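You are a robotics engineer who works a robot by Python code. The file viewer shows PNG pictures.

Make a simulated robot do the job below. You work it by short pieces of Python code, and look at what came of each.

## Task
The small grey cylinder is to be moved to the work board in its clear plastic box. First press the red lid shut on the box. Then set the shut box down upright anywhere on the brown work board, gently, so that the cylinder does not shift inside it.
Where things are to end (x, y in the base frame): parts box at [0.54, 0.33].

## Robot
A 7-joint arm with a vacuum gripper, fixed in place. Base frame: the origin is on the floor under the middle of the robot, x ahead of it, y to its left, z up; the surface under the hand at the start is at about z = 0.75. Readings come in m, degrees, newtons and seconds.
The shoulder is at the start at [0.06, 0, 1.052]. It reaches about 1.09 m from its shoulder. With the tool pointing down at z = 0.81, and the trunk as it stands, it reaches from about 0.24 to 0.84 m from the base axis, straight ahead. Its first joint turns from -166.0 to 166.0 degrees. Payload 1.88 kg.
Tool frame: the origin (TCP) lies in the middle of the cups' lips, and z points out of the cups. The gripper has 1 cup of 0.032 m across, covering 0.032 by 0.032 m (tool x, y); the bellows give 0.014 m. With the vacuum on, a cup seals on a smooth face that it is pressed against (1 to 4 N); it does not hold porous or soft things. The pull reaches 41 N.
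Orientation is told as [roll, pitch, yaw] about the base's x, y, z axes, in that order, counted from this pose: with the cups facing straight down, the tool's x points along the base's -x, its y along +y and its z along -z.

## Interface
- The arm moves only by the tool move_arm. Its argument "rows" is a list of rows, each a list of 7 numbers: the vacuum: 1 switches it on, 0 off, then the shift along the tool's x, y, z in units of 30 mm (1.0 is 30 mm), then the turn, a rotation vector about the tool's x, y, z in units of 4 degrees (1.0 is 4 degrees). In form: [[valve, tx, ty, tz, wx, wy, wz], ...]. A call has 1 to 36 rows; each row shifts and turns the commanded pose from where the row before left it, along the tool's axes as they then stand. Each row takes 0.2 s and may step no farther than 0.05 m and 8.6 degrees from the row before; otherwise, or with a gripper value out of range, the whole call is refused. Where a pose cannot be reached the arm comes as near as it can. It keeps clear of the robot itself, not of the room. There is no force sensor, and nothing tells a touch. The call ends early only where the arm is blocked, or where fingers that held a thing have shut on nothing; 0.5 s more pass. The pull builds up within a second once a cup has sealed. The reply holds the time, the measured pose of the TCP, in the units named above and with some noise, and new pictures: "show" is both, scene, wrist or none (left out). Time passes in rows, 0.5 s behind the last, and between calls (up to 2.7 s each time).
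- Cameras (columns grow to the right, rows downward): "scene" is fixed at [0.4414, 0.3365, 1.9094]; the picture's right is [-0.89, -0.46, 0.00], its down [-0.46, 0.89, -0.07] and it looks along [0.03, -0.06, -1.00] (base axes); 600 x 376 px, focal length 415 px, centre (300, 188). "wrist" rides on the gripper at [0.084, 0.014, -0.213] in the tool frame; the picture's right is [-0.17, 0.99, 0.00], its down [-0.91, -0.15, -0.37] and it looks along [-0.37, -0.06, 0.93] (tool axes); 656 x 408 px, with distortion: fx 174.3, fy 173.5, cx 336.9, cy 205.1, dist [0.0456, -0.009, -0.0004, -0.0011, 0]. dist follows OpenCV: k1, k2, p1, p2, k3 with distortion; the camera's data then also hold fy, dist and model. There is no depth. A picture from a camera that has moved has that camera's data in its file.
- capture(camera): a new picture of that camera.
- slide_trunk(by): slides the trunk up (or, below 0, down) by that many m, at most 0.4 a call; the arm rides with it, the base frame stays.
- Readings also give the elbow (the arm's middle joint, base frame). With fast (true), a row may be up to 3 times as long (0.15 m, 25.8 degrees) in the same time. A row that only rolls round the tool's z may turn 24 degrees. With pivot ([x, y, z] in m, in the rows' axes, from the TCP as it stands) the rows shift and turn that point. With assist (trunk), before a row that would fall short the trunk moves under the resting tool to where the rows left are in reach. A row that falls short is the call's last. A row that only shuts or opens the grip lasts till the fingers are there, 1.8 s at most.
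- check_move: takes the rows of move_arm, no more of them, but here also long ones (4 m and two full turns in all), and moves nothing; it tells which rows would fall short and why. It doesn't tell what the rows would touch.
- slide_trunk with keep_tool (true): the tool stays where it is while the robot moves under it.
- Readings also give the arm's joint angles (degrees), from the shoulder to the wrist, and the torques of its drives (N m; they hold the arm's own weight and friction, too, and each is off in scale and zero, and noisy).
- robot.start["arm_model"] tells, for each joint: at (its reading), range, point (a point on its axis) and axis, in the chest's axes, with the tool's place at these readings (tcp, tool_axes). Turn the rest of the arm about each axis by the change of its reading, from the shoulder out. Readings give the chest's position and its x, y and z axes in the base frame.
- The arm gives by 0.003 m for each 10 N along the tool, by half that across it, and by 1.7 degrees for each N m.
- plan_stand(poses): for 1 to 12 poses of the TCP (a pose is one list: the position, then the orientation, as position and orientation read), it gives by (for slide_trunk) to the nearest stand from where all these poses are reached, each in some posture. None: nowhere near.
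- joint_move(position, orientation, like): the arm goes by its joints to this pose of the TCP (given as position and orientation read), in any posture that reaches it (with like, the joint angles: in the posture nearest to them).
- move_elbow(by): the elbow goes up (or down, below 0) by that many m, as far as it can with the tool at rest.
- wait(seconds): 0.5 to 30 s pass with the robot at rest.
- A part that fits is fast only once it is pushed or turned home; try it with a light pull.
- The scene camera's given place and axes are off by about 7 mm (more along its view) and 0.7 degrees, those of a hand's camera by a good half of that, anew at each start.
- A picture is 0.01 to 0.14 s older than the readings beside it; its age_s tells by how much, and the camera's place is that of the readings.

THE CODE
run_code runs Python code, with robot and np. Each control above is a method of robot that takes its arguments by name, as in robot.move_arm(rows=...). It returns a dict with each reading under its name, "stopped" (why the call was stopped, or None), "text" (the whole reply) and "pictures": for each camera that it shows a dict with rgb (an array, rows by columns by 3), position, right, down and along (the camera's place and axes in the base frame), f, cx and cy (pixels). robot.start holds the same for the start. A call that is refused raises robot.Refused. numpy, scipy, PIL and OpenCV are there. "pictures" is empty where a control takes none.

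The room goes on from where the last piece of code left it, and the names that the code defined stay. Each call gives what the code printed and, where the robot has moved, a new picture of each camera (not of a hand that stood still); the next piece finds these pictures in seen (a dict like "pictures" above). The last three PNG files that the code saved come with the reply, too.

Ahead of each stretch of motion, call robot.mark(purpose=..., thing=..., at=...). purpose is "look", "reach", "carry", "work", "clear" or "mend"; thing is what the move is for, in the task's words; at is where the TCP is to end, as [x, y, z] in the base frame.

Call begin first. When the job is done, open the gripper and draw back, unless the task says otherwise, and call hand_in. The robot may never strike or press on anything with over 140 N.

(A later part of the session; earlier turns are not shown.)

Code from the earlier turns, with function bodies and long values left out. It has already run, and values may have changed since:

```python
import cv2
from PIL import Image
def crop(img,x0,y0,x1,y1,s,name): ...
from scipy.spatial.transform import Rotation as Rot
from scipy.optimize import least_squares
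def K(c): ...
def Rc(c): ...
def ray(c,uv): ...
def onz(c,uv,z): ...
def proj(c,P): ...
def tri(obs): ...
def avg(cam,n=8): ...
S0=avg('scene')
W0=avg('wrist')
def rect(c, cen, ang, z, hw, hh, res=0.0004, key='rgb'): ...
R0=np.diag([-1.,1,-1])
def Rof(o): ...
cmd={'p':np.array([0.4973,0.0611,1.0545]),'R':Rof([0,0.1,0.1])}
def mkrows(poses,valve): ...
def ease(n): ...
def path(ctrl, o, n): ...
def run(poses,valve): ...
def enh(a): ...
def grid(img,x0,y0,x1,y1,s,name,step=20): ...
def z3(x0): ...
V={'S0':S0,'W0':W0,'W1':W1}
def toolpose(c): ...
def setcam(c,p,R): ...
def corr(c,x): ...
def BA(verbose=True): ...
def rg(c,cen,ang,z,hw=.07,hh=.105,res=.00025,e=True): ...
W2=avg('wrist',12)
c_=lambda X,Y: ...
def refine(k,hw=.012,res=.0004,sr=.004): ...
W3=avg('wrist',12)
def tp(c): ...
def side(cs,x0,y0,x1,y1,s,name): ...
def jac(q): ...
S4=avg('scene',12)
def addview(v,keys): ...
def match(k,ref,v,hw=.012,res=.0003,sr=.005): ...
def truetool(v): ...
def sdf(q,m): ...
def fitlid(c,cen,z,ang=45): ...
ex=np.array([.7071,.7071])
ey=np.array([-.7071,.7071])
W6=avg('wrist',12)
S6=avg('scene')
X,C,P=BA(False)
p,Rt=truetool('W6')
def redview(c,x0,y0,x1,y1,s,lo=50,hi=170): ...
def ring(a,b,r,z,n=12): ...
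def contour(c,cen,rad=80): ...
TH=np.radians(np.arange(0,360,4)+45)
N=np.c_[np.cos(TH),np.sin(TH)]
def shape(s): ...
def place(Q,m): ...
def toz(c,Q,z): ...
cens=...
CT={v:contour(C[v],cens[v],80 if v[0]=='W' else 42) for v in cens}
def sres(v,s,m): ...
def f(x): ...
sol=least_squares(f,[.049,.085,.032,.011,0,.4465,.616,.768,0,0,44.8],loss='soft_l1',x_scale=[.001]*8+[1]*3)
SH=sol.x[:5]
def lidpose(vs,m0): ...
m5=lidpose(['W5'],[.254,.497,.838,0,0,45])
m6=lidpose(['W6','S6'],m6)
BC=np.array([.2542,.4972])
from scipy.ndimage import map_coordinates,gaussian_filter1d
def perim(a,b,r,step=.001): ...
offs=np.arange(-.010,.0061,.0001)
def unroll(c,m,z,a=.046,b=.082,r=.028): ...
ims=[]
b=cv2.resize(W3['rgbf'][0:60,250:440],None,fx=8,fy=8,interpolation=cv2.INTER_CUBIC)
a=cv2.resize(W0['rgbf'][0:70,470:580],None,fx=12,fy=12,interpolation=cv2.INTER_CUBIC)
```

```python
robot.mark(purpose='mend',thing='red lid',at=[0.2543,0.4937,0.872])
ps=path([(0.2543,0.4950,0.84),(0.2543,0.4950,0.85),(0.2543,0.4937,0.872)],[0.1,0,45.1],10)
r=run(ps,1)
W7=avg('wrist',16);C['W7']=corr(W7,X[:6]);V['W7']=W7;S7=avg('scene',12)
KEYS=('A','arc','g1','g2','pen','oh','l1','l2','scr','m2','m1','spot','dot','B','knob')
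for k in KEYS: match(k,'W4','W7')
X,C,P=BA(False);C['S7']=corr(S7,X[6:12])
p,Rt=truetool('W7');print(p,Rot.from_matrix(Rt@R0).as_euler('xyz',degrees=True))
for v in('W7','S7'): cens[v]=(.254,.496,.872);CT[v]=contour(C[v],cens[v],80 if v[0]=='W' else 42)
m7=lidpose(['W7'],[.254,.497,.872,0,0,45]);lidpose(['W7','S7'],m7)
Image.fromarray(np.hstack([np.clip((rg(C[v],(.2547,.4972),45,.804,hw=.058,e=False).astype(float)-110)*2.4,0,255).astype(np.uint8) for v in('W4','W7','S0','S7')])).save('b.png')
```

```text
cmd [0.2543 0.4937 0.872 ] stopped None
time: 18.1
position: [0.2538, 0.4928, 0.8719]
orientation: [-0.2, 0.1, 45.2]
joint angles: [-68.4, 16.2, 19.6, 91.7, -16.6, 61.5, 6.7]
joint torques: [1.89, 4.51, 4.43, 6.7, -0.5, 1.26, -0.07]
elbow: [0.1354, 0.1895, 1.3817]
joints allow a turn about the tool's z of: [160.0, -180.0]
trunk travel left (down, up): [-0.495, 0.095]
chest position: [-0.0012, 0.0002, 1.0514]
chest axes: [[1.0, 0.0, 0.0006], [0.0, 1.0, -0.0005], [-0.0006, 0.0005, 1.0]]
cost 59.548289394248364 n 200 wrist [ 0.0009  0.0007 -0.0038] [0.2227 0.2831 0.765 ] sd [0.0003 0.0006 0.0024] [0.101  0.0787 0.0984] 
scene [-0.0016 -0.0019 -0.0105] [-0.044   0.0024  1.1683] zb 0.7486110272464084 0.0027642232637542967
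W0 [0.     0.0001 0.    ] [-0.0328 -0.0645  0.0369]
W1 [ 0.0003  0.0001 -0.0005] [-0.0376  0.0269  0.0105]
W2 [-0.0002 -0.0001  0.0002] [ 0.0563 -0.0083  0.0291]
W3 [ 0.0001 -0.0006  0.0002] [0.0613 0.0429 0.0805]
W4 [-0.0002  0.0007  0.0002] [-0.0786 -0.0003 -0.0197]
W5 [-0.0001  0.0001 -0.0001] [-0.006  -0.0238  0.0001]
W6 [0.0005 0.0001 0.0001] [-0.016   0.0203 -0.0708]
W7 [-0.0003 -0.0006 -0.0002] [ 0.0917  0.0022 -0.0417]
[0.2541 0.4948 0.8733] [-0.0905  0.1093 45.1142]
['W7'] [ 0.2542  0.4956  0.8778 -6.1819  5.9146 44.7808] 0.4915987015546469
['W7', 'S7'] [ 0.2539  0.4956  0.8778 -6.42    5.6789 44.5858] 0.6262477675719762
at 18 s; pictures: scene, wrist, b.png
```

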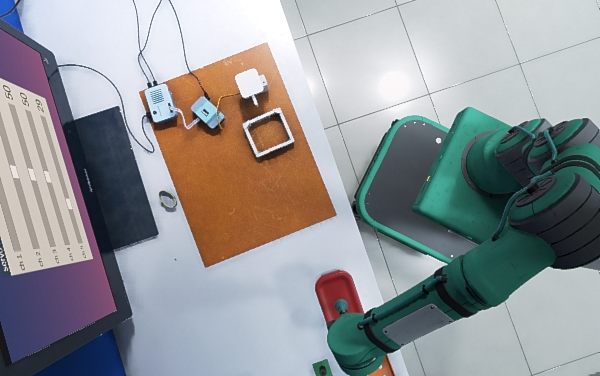

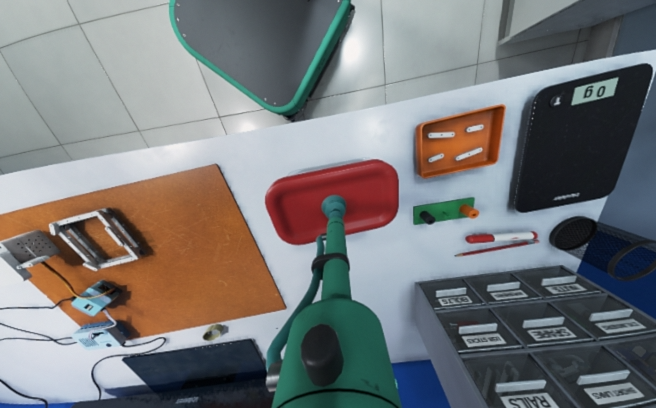

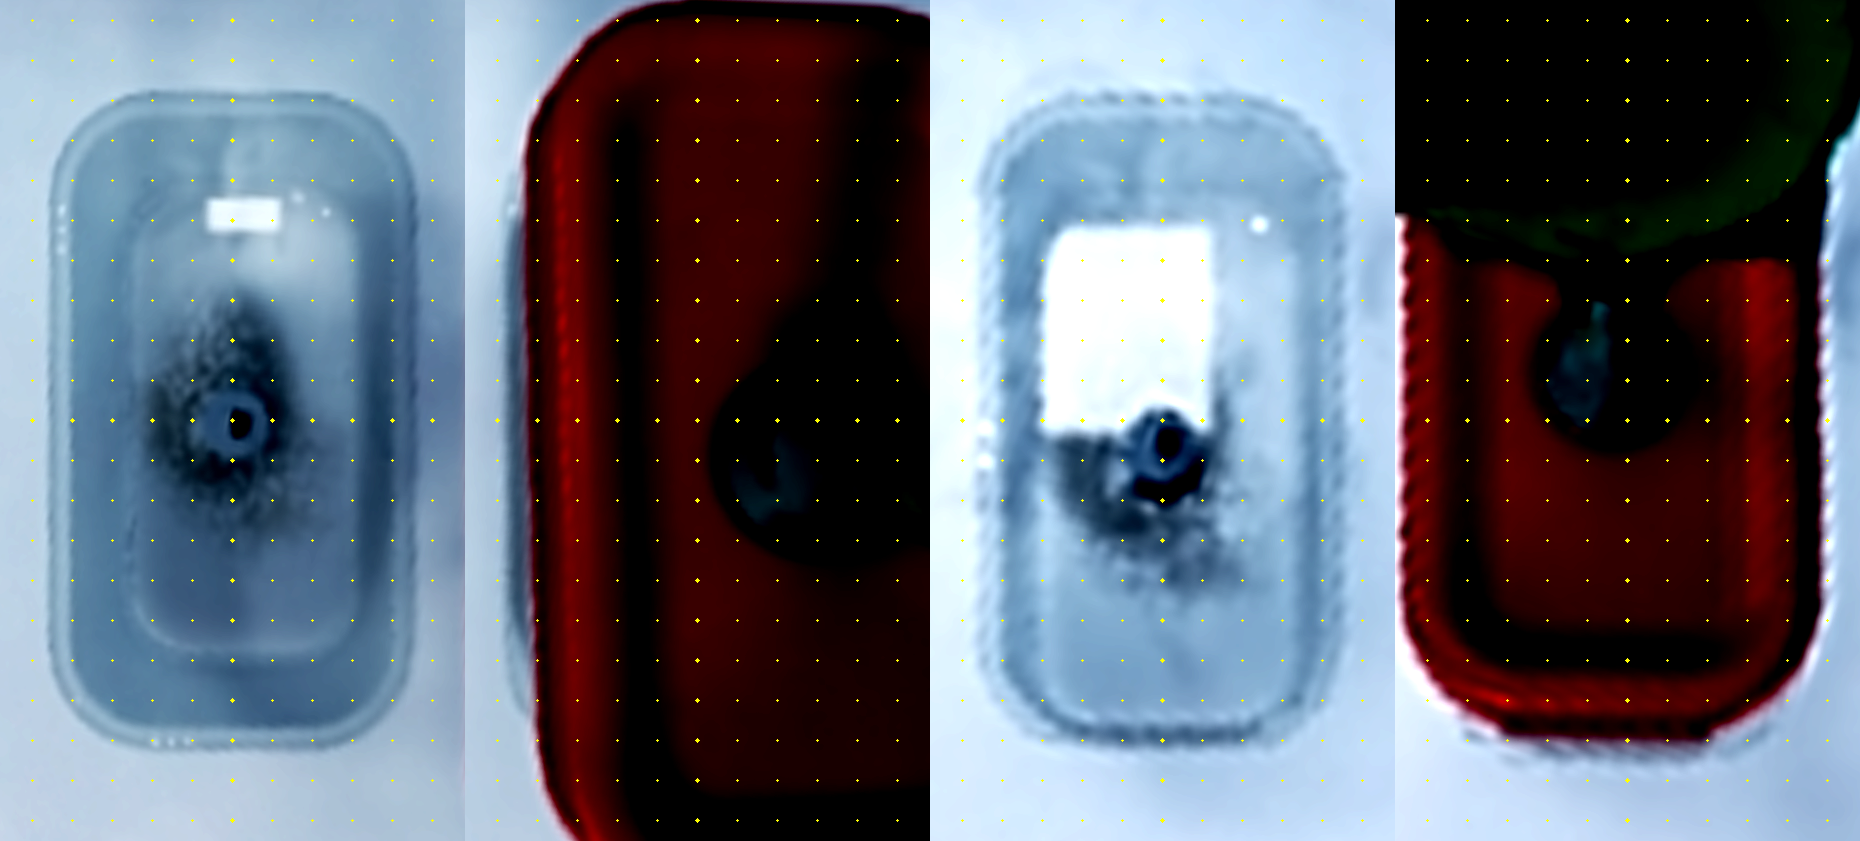

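```python
def Rm(m): return (Rot.from_euler('z',m[5],degrees=True)*Rot.from_euler('xy',m[3:5],degrees=True)).as_matrix()
def eul(R): return Rot.from_matrix(R@R0).as_euler('xyz',degrees=True)
def lid_to(m,goal):
    D=Rm(goal)@Rm(m).T
    return np.array(goal[:3])+D@(cmd['p']-m[:3]),eul(D@cmd['R'])
bc=np.array([.2547,.4972])-.0022*ex-.004*ey
p,o=lid_to(m7,np.array([bc[0],bc[1],.874,0,0,44.8]));print(p,o)
ps=path([p],o,6);print(robot.check_move(rows=mkrows(ps,1))['text'])
robot.mark(purpose='mend',thing='red lid',at=[float(v) for v in p])
r=run(ps,1)
def look(n,cen):
    w,s='W%d'%n,'S%d'%n
    global X,C,P
    V[w]=avg('wrist',16);C[w]=corr(V[w],X[:6]);SS[s]=avg('scene',12)
    for k in KEYS: match(k,'W4',w)
    import io,contextlib
    with contextlib.redirect_stdout(io.StringIO()): X,C,P=BA(False)
    for k in SS: C[k]=corr(SS[k],X[6:12])
    p,Rt=truetool(w);print('tool',p,eul(Rt))
    for v in(w,s): cens[v]=cen;CT[v]=contour(C[v],cen,85 if v[0]=='W' else 42)
    return lidpose([w],[*cen,0,0,45])
SS={'S4':S4,'S6':S6,'S7':S7}
m8=look(8,(bc[0],bc[1],.874))
def boxview(vs,bc,name='b.png'):
    Image.fromarray(np.hstack([np.clip((rg(C[v],bc,44.8,.804,hw=.058,e=False).astype(float)-100)*2.2,0,255).astype(np.uint8) for v in vs])).save(name)
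boxview(('W4','W8','S0','S8'),(.2547,.4972))
```

```text
[0.2561 0.4918 0.8679] [ 6.2819 -5.9146 44.4799]
every row is in reach
cmd [0.2561 0.4918 0.8679] stopped None
time: 19.8
position: [0.2558, 0.4889, 0.8681]
orientation: [6.1, -5.9, 44.4]
joint angles: [-66.0, 10.6, 21.2, 99.7, -6.8, 47.6, 5.0]
joint torques: [0.36, 4.73, 4.26, 5.18, -0.49, 1.08, -0.03]
elbow: [0.1309, 0.162, 1.3926]
joints allow a turn about the tool's z of: [160.0, -170.0]
trunk travel left (down, up): [-0.495, 0.095]
chest position: [-0.0011, -0.0001, 1.0514]
chest axes: [[1.0, 0.0, 0.0006], [0.0, 1.0, -0.0002], [-0.0006, 0.0002, 1.0]]
tool [0.2563 0.4918 0.8691] [ 6.216  -5.9028 44.2367]
['W8'] [ 0.256   0.4915  0.8744  0.2301 -0.1516 44.4988] 0.46290870169230464
at 20 s; pictures: scene, wrist, b.png
```

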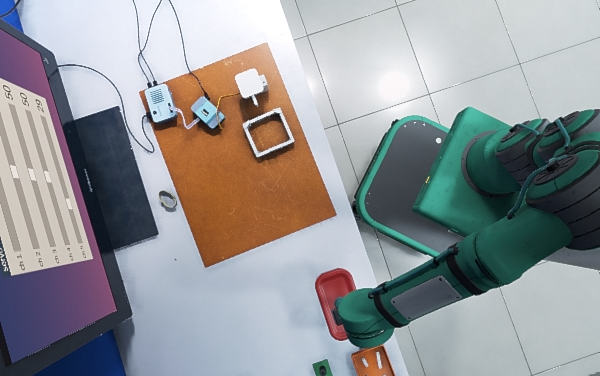

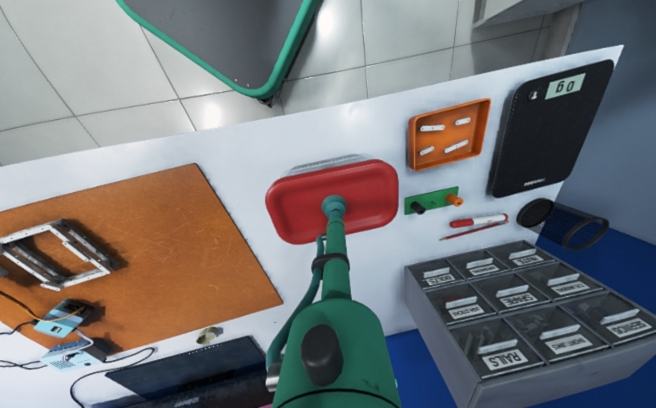

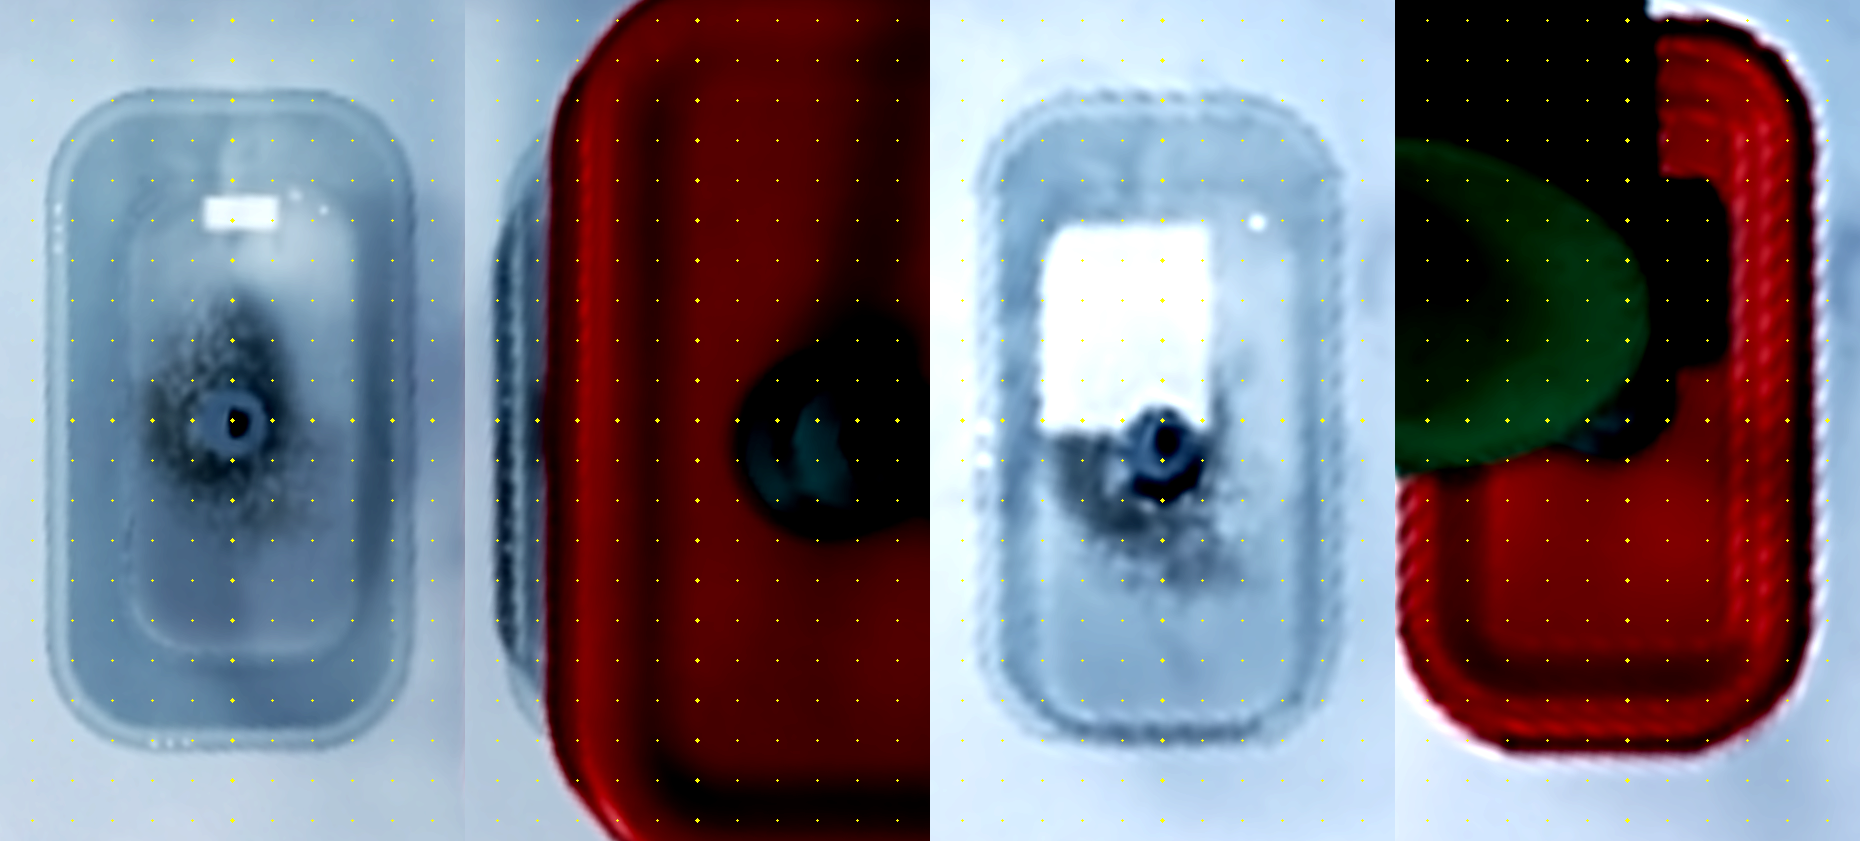

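```python
tp(V['W7']);tp(V['W8'])
V['W8']['rgbf']=(V['W8']['rgbf']+avg('wrist',32)['rgbf']*2)/3;C['W8']['rgbf']=V['W8']['rgbf']
ims=[]
for v in('W4','W7','W8'):
    a=rect(C[v],np.array([.2547,.4972])-.04*ex,44.8-90,.804,.1,.02,.000125,'rgbf')[::-1]
    a=np.clip((a-110)*2.4,0,255).astype(np.uint8).copy()
    for i in range(0,1601,80):
        for j in range(0,321,80): cv2.circle(a,(i,j),1,(255,255,0),-1)
    ims.append(a)
Image.fromarray(np.vstack(ims)).save('a.png')
ims=[]
for v,b in(('W4',(.2547,.4972)),('W7',bc),('W8',bc),('S0',(.2547,.4972)),('S7',bc)):
    I,uv=unroll(C[v],(b[0],b[1],44.8),.804);I=I-np.nanmean(I[-15:],0)
    im=np.clip(np.nan_to_num(I)*5+220,0,255).astype(np.uint8);im=cv2.resize(im,None,fx=3.5,fy=1.3);im=np.dstack([im]*3);im[130,::6]=(255,0,0);im[-2:]=(0,0,255);ims.append(im)
Image.fromarray(np.vstack(ims)).save('b.png')
```

```text
tool [0.2547 0.4956 0.8734] [-0.0923  0.0165 45.0748]
tool [0.2563 0.4924 0.8692] [ 6.2383 -5.9105 44.274 ]
at 20 s; pictures: a.png, b.png
```

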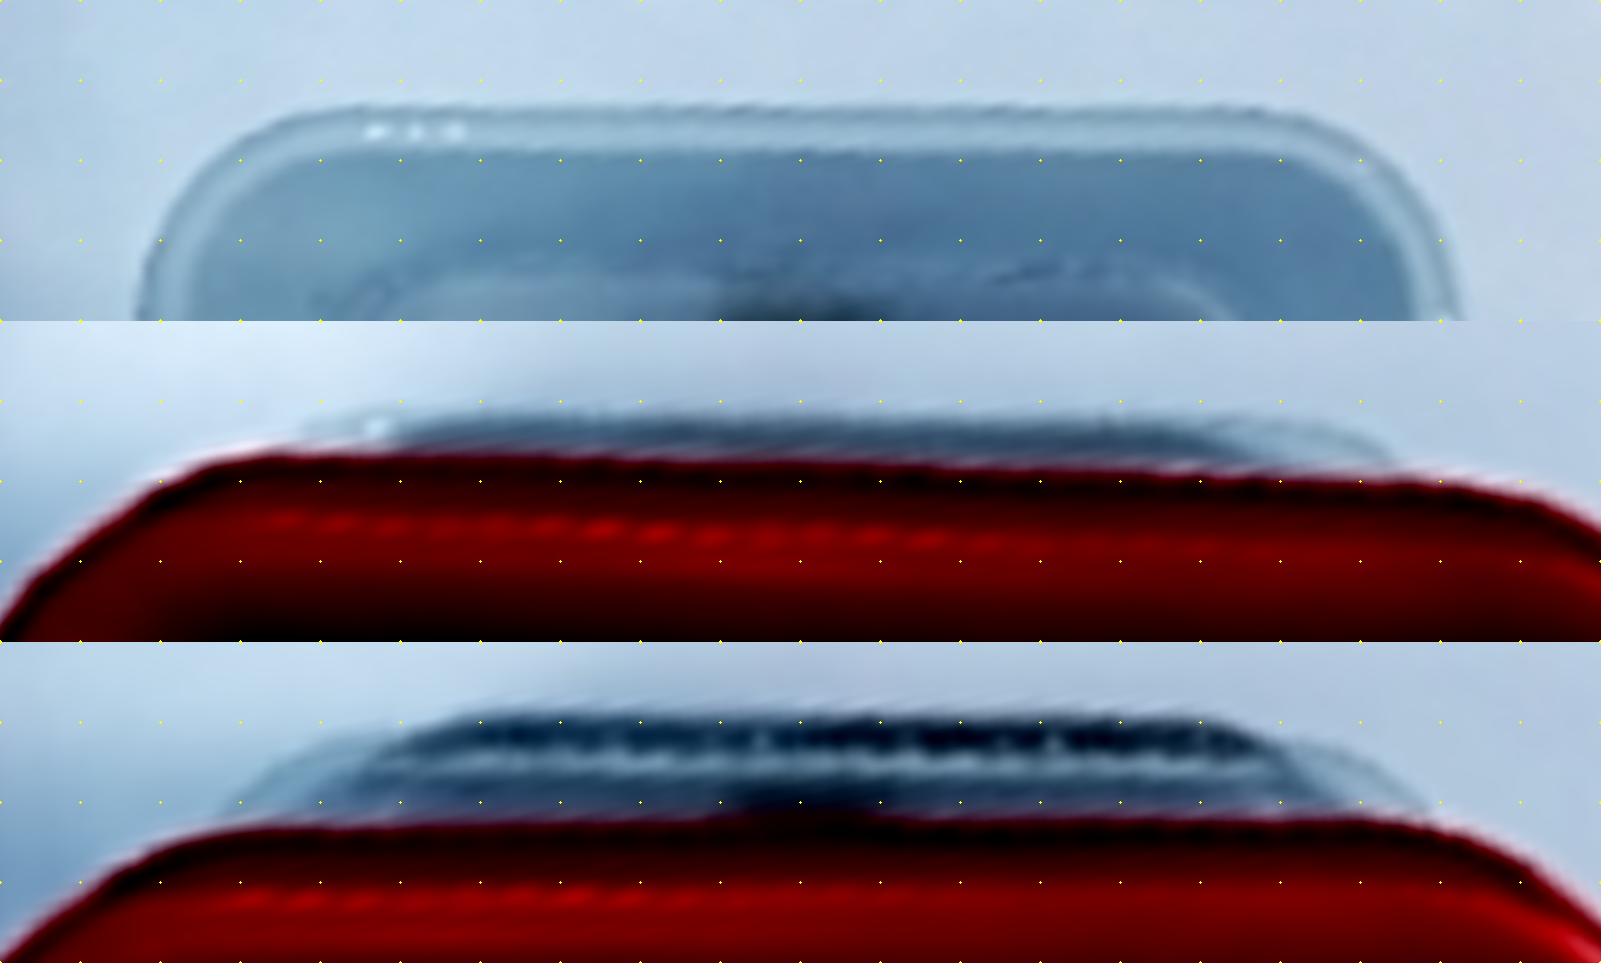

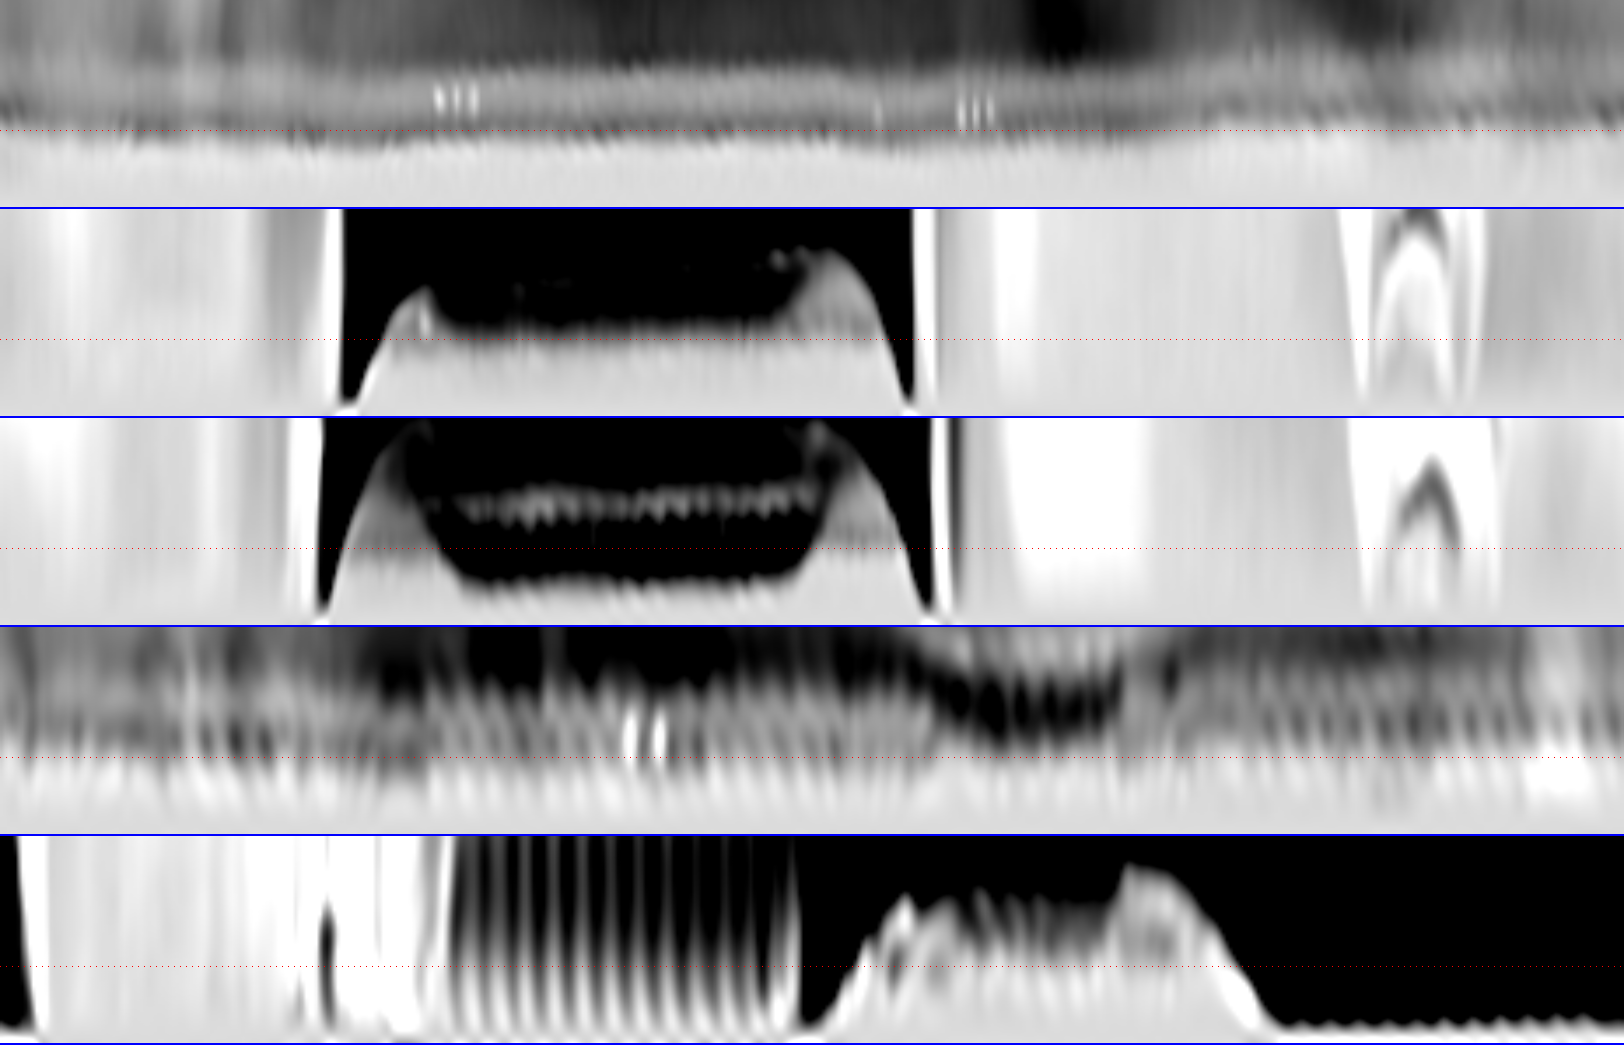

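```python
def edges(v,b,ranges,z=.804):
    I,uv=unroll(C[v],b,z);I=gaussian_filter1d(I,2,axis=1,mode='wrap');g=gaussian_filter1d(I,3,axis=0,order=1)
    out=[]
    for a0,a1 in ranges:
        for j in range(int(a0/3.5),min(int(a1/3.5),I.shape[1])):
            w=g[80:125,j]
            if np.isnan(w).any(): continue
            i=w.argmax()
            if 0<i<44: out.append(uv[80+i,j])
    return np.array(out)
ob=(.2541,.4970,44.8);nb=(bc[0],bc[1],44.8)
E={'W4':edges('W4',ob,[(0,1630)]),'W1':edges('W1',ob,[(0,1330),(1450,1630)]),'W0':edges('W0',ob,[(1160,1540)]),'W2':edges('W2',ob,[(1105,1195)]),
'W7':edges('W7',nb,[(395,412),(795,872)]),'W8':edges('W8',nb,[(358,425),(838,888)])}
def fitbox(new=('W7','W8')):
    def f(x):
        r=[]
        for v,uv in E.items():
            m=np.r_[x[7:10] if v in new else x[:3],x[3:6]];r.append(sdf(onz(C[v],uv,x[6]),m)/.0003*(.5 if v in('W0','W2') else 1))
        return np.concatenate(r)
    s=least_squares(f,[*ob,.046,.082,.028,.804,*nb],loss='soft_l1',x_scale=[.001,.001,1]+[.001]*6+[1]);x=s.x
    print('box old',x[:3],'size',x[3:7],'new',x[7:],{v:(round(np.mean(sdf(onz(C[v],uv,x[6]),np.r_[x[7:10] if v in new else x[:3],x[3:6]]))*1e3,2)) for v,uv in E.items()});return x
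BX=fitbox()
def f(x):
    s=x[:5];return np.concatenate([sres(v,s,x[5:11]) for v in('S0','W0','W1','W2','W3')]+[x[8:10]/.1,sres('W8',s,x[11:17])])
sol=least_squares(f,[*SH,.4465,.616,.768,0,0,44.8,*m8],loss='soft_l1',x_scale=[.001]*8+[1]*3+[.001]*3+[1]*3)
print('shape',sol.x[:5],'pose',sol.x[5:11],sol.x[11:],np.std(sol.fun))
for m in(m8,sol.x[11:]):
    q=place(np.array([[0,0,-.018]]),m)[0];d=q[:2]-BX[7:9];print(d@ex*1e3,d@ey*1e3,m[5]-BX[9])
# lid outline in the scene picture against the fit
a=(np.degrees(TH)-45)%360
o_=(onz(C['S8'],cv2.convexHull(CT['S8'].astype(np.float32))[:,0],.874)[:,:2]@N.T).max(0)
print(dict(zip(a.round()[::3],((o_-(toz(C['S8'],place(shape(SH),m8),.874)@N.T).max(0))*1e3).round(1)[::3].tolist())))
o_=(onz(C['S0'],cv2.convexHull(CT['S0'].astype(np.float32))[:,0],.77)[:,:2]@N.T).max(0)
print(dict(zip(a.round()[::3],((o_-(toz(C['S0'],place(shape(sol.x[:5]),sol.x[5:11]),.77)@N.T).max(0))*1e3).round(1)[::3].tolist())))
```

```text
box old [ 0.2545  0.4968 44.8665] size [0.0457 0.0819 0.0273 0.8073] new [ 0.2553  0.492  45.3654] {'W4': np.float64(-0.03), 'W1': np.float64(0.01), 'W0': np.float64(0.4), 'W2': np.float64(0.39), 'W7': np.float64(-0.05), 'W8': np.float64(0.03)}
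shape [ 0.0485  0.0848  0.0296  0.0154 -0.0001] pose [ 0.4463  0.6169  0.7717 -0.106  -0.0553 44.6301] [ 0.256   0.4914  0.8746  0.2471  0.0767 44.5124] 1.0524414734585432
0.17472109350878368 -0.8351607443151358 -0.8665539430982392
0.06723402901762457 -0.8482292340940524 -0.8529775552377004
{np.float64(0.0): -0.3, np.float64(12.0): -0.8, np.float64(24.0): -0.9, np.float64(36.0): -1.0, np.float64(48.0): -0.9, np.float64(60.0): -0.9, np.float64(72.0): -1.4, np.float64(84.0): -1.0, np.float64(96.0): -4.4, np.float64(108.0): -11.5, np.float64(120.0): -19.3, np.float64(132.0): -27.4, np.float64(144.0): -35.5, np.float64(156.0): -33.9, np.float64(168.0): -16.1, np.float64(180.0): 0.6, np.float64(192.0): 0.8, np.float64(204.0): 0.4, np.float64(216.0): 0.1, np.float64(228.0): -0.2, np.float64(240.0): 0.3, np.float64(252.0): 1.2, np.float64(264.0): 1.5, np.float64(276.0): 1.1, np.float64(288.0): 0.2, np.float64(300.0): -1.1, np.float64(312.0): -1.0, np.float64(324.0): -0.9, np.float64(336.0): -0.9, np.float64(348.0): -0.6}
{np.float64(0.0): 0.4, np.float64(12.0): 0.0, np.float64(24.0): -0.5, np.float64(36.0): -1.0, np.float64(48.0): -0.8, np.float64(60.0): -0.9, np.float64(72.0): -1.2, np.float64(84.0): -0.6, np.float64(96.0): -0.6, np.float64(108.0): -0.4, np.float64(120.0): -0.2, np.float64(132.0): -0.2, np.float64(144.0): 0.2, np.float64(156.0): 0.4, np.float64(168.0): 0.6, np.float64(180.0): 0.5, np.float64(192.0): 0.2, np.float64(204.0): -0.0, np.float64(216.0): 0.1, np.float64(228.0): 0.1, np.float64(240.0): 0.4, np.float64(252.0): 1.4, np.float64(264.0): 1.9, np.float64(276.0): 0.8, np.float64(288.0): 0.2, np.float64(300.0): -0.0, np.float64(312.0): -0.1, np.float64(324.0): -0.2, np.float64(336.0): -0.6, np.float64(348.0): -0.6}
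at 20 s; pictures: none, as the robot has not moved
```

```python
p,o=lid_to(m8,np.array([BX[7],BX[8]-.0001,.836,0,0,45.3]));print(p,o)
robot.mark(purpose='mend',thing='red lid',at=[float(v) for v in p])
r=run(path([p],o,7),1)
m9=look(9,(BX[7],BX[8],.836));BX=fitbox()
def off(m):
    q=place(np.array([[0,0,-.018]]),m)[0];d=q[:2]-BX[7:9];print('offset ex,ey,yaw',d@ex*1e3,d@ey*1e3,m[5]-BX[9],'above rim',m[2]-BX[6])
off(m9)
boxview(('W8','W9','S9'),BX[7:9])
```

```text
[0.2554 0.4922 0.8295] [ 6.0506 -5.763  45.3043]
cmd [0.2554 0.4922 0.8295] stopped None
time: 21.6
position: [0.2556, 0.4912, 0.8302]
orientation: [6.0, -5.8, 44.8]
joint angles: [-66.2, 12.9, 23.6, 99.5, -5.0, 42.5, 5.5]
joint torques: [0.93, 3.92, 3.86, 5.29, -0.29, 1.0, -0.09]
elbow: [0.136, 0.1784, 1.3829]
joints allow a turn about the tool's z of: [160.0, -170.0]
trunk travel left (down, up): [-0.495, 0.095]
chest position: [-0.0011, -0.0001, 1.0514]
chest axes: [[1.0, 0.0, 0.0006], [0.0, 1.0, -0.0002], [-0.0006, 0.0002, 1.0]]
tool [0.2556 0.4925 0.8314] [ 6.0115 -5.8154 44.7818]
['W9'] [ 0.2551  0.4921  0.8362 -0.0248 -0.245  45.0812] 0.668435707812255
box old [ 0.2545  0.4968 44.871 ] size [0.0457 0.0819 0.0273 0.8077] new [ 0.2553  0.4919 45.3748] {'W4': np.float64(-0.03), 'W1': np.float64(0.01), 'W0': np.float64(0.38), 'W2': np.float64(0.39), 'W7': np.float64(-0.05), 'W8': np.float64(0.03)}
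offset ex,ey,yaw 0.0835282425840625 0.24291749933862408 -0.293615951147693 above rim 0.028500254762202304
at 22 s; pictures: scene, wrist, b.png
```

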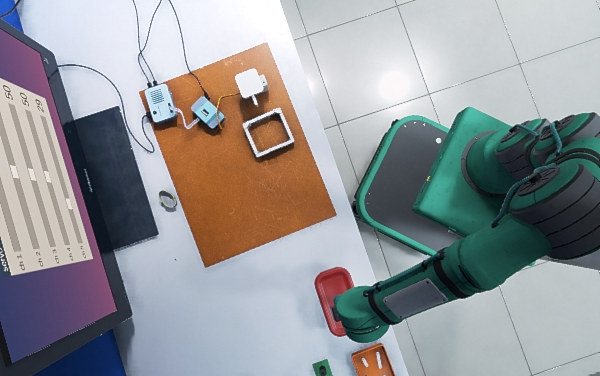

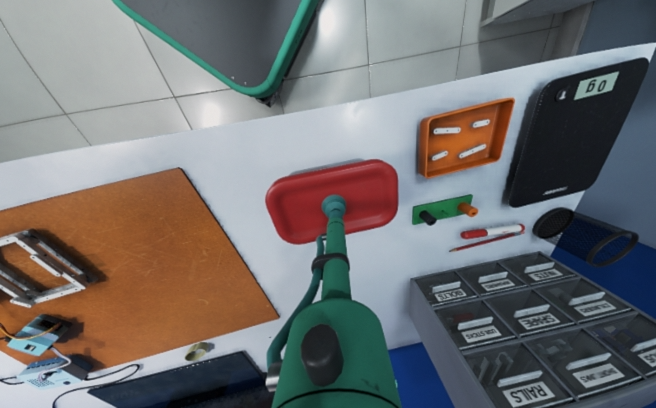

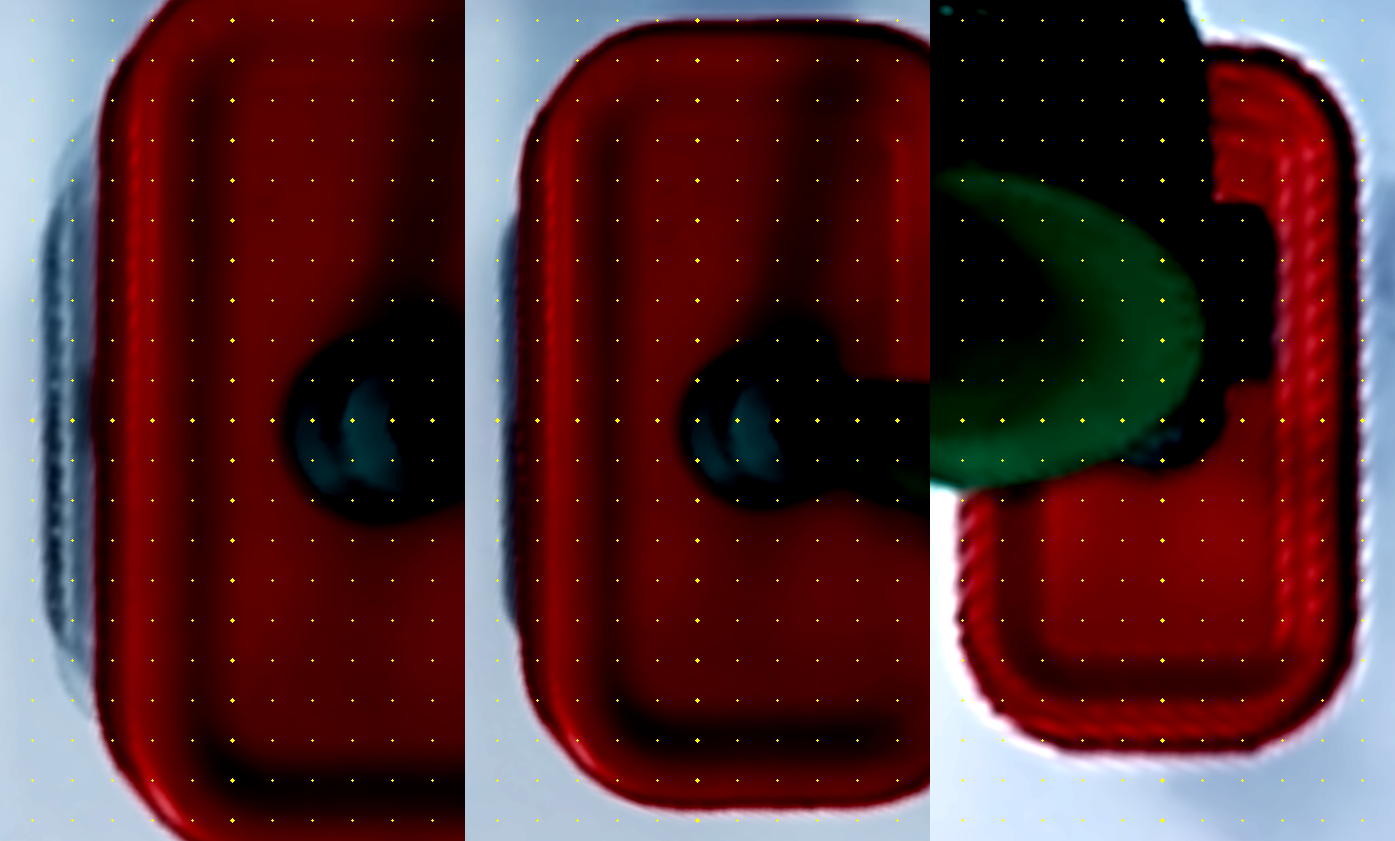

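```python
p,o=lid_to(np.r_[m9[:3],0,0,m9[5]],np.array([BX[7]-.0001,BX[8]-.0001,.825,0,0,45.35]));print(p,o)
robot.mark(purpose='work',thing='red lid',at=[float(v) for v in p])
r=run(path([p],o,5),1)
m10=look(10,(BX[7],BX[8],.825));BX=fitbox();off(m10)
boxview(('W9','W10','S10'),BX[7:9])
```

```text
[0.2554 0.4919 0.8184] [ 6.0506 -5.763  45.5731]
cmd [0.2554 0.4919 0.8184] stopped None
time: 22.9
position: [0.2566, 0.4908, 0.819]
orientation: [5.9, -5.7, 45.4]
joint angles: [-66.1, 13.8, 24.2, 99.2, -4.6, 41.3, 5.1]
joint torques: [0.88, 4.58, 3.63, 5.05, -0.42, 1.11, -0.1]
elbow: [0.142, 0.1825, 1.3773]
joints allow a turn about the tool's z of: [160.0, -170.0]
trunk travel left (down, up): [-0.495, 0.095]
chest position: [-0.0011, 0.0, 1.0514]
chest axes: [[1.0, 0.0, 0.0006], [0.0, 1.0, -0.0002], [-0.0006, 0.0002, 1.0]]
tool [0.2564 0.4919 0.8202] [ 5.8605 -5.6009 45.3106]
['W10'] [ 0.2559  0.4916  0.8245 -0.0953  0.0144 45.6096] 0.46224739966544764
box old [ 0.2546  0.4967 44.8941] size [0.0457 0.0819 0.0273 0.8076] new [ 0.2554  0.4919 45.403 ] {'W4': np.float64(-0.02), 'W1': np.float64(0.01), 'W0': np.float64(0.35), 'W2': np.float64(0.39), 'W7': np.float64(-0.05), 'W8': np.float64(0.03)}
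offset ex,ey,yaw 0.18436103632489104 -0.5994977832384252 0.20659786084317489 above rim 0.016930237776503043
at 23 s; pictures: scene, wrist, b.png
```

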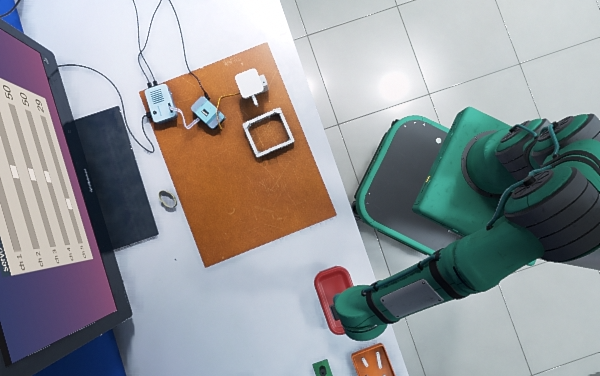

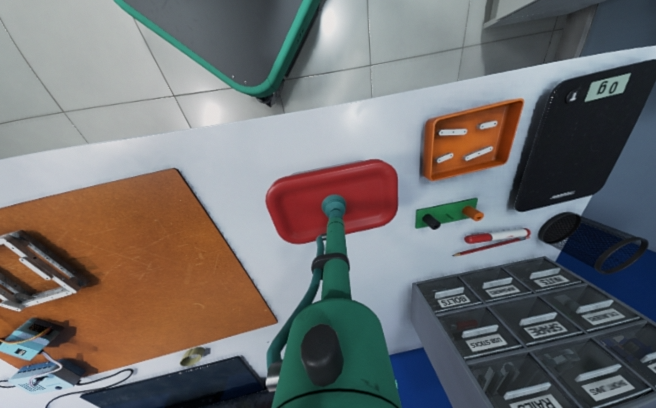

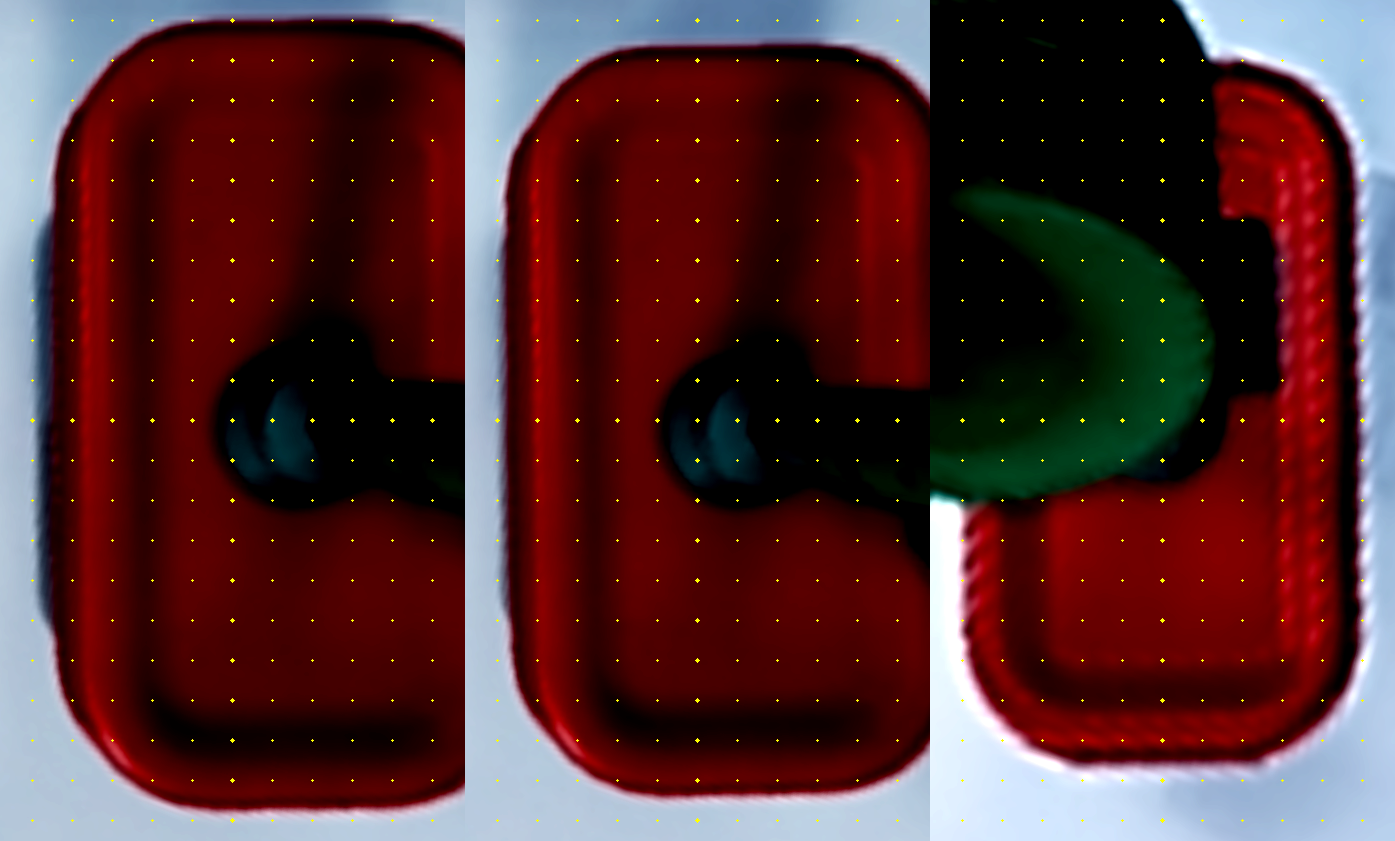

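```python
p=cmd['p']+np.r_[-.0003*ex+.0003*ey,-.009];o=eul(cmd['R'])
robot.mark(purpose='work',thing='red lid',at=[float(v) for v in p])
r=run(path([p],o,5),1)
m11=look(11,(BX[7],BX[8],.816));BX=fitbox();off(m11)
boxview(('W10','W11','S11'),BX[7:9])
```

```text
cmd [0.255  0.4919 0.8094] stopped None
time: 24.3
position: [0.2558, 0.4913, 0.8099]
orientation: [5.5, -5.6, 45.4]
joint angles: [-66.3, 14.5, 24.7, 99.0, -4.7, 40.3, 5.8]
joint torques: [-0.01, 5.09, 3.79, 5.08, -0.21, 0.95, -0.05]
elbow: [0.1405, 0.1864, 1.3735]
joints allow a turn about the tool's z of: [160.0, -170.0]
trunk travel left (down, up): [-0.495, 0.095]
chest position: [-0.0011, 0.0, 1.0513]
chest axes: [[1.0, 0.0, 0.0006], [0.0, 1.0, -0.0003], [-0.0006, 0.0003, 1.0]]
tool [0.2555 0.4914 0.8107] [ 5.5373 -5.5877 45.2576]
['W11'] [ 0.2548  0.4914  0.8154  0.4175  0.1731 45.6335] 0.42995128618268236
box old [ 0.2546  0.4968 44.8657] size [0.0457 0.0819 0.0273 0.8077] new [ 0.2553  0.4919 45.377 ] {'W4': np.float64(-0.02), 'W1': np.float64(0.0), 'W0': np.float64(0.39), 'W2': np.float64(0.35), 'W7': np.float64(-0.05), 'W8': np.float64(0.03)}
offset ex,ey,yaw -0.822908959174062 0.10048911300372697 0.2564779232628709 above rim 0.007701675125050378
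at 24 s; pictures: scene, wrist, b.png
```

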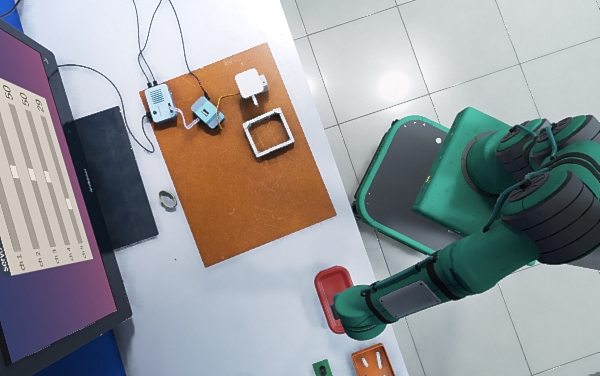

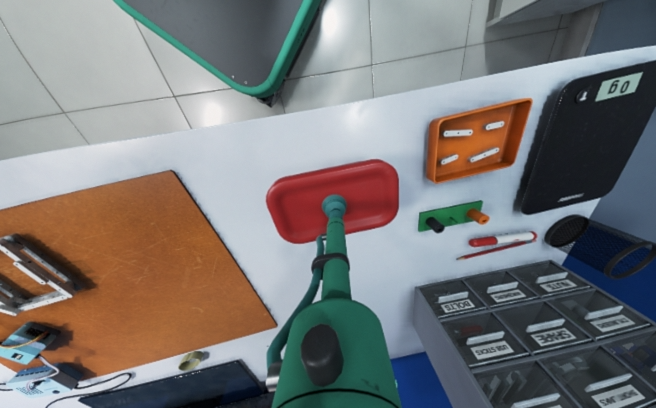

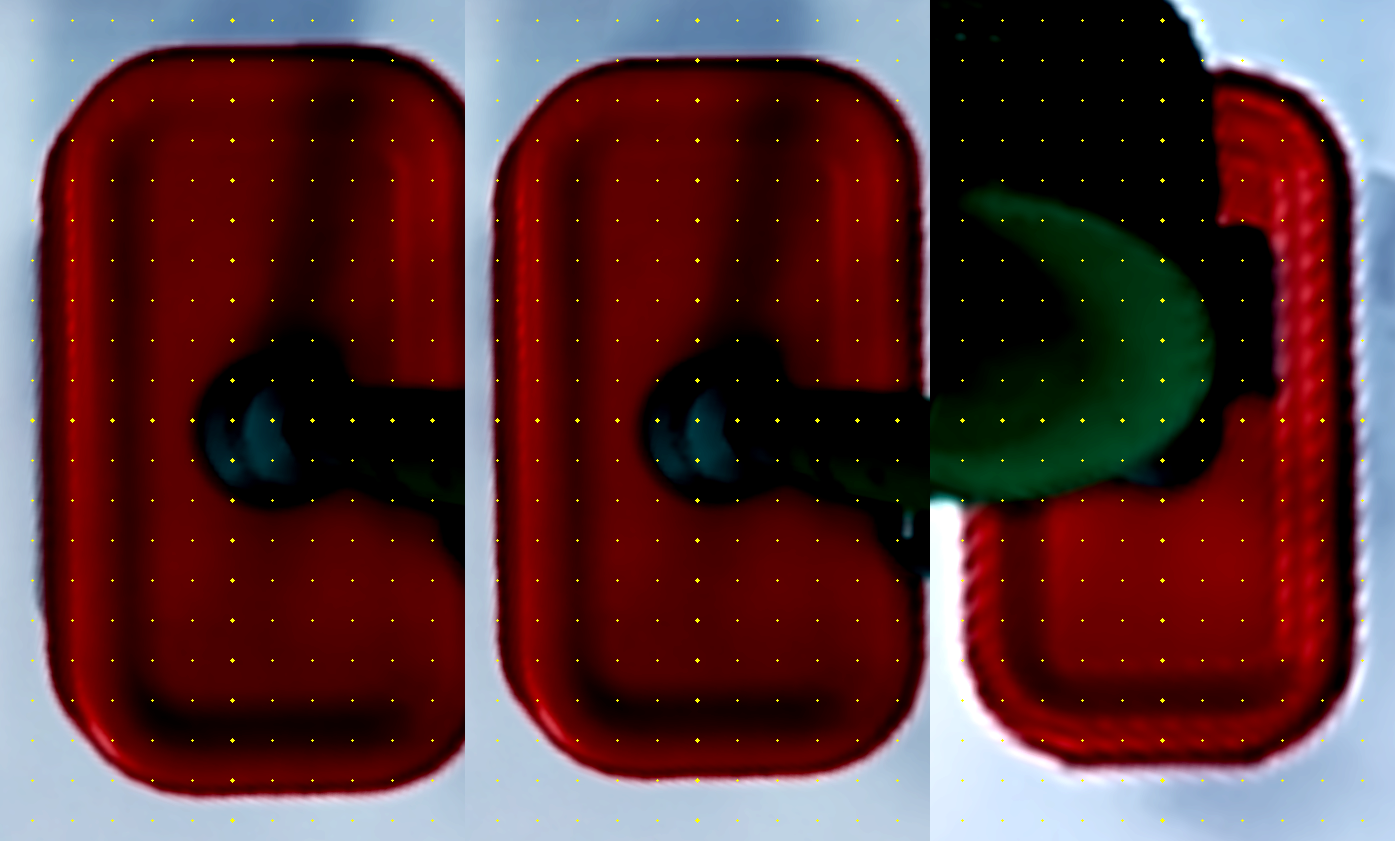

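```python
p=cmd['p']+np.r_[.0003*ex,-.019];o=eul(cmd['R'])
robot.mark(purpose='work',thing='red lid',at=[float(v) for v in p])
r0=r;r=run(path([p],o,8),1)
def force(r,r0):
    J,t=jac(r['joint angles']);print('force',np.linalg.lstsq(J,np.array(r['joint torques'])-r0['joint torques'],rcond=None)[0])
force(r,r0)
m12=look(12,(BX[7],BX[8],.81));BX=fitbox();off(m12)
boxview(('W11','W12','S12'),BX[7:9])
```

```text
cmd [0.2552 0.4921 0.7904] stopped None
time: 26.4
position: [0.257, 0.4916, 0.8043]
orientation: [5.6, -6.1, 45.3]
joint angles: [-66.3, 15.0, 25.2, 98.8, -4.4, 39.0, 6.1]
joint torques: [1.74, 16.65, 13.2, 9.68, -0.61, -0.01, -0.08]
elbow: [0.1466, 0.1901, 1.3691]
joints allow a turn about the tool's z of: [160.0, -170.0]
trunk travel left (down, up): [-0.495, 0.095]
chest position: [-0.0004, -0.0007, 1.0513]
chest axes: [[1.0, 0.0, 0.0014], [0.0, 1.0, 0.0011], [-0.0014, -0.0011, 1.0]]
force [  5.0318   4.1199 -24.6694]
tool [0.2565 0.4925 0.8054] [ 5.6276 -6.1052 45.2984]
['W12'] [ 0.2557  0.4918  0.8139  0.3492 -0.3952 45.6293] 0.42434838014895876
box old [ 0.2547  0.4967 44.8746] size [0.0456 0.0819 0.0272 0.8079] new [ 0.2554  0.4919 45.3953] {'W4': np.float64(-0.02), 'W1': np.float64(0.0), 'W0': np.float64(0.38), 'W2': np.float64(0.32), 'W7': np.float64(-0.05), 'W8': np.float64(0.04)}
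offset ex,ey,yaw 0.31683231788353616 -0.15013072276050793 0.23402929882961132 above rim 0.00606349716726251
at 26 s; pictures: scene, wrist, b.png
```

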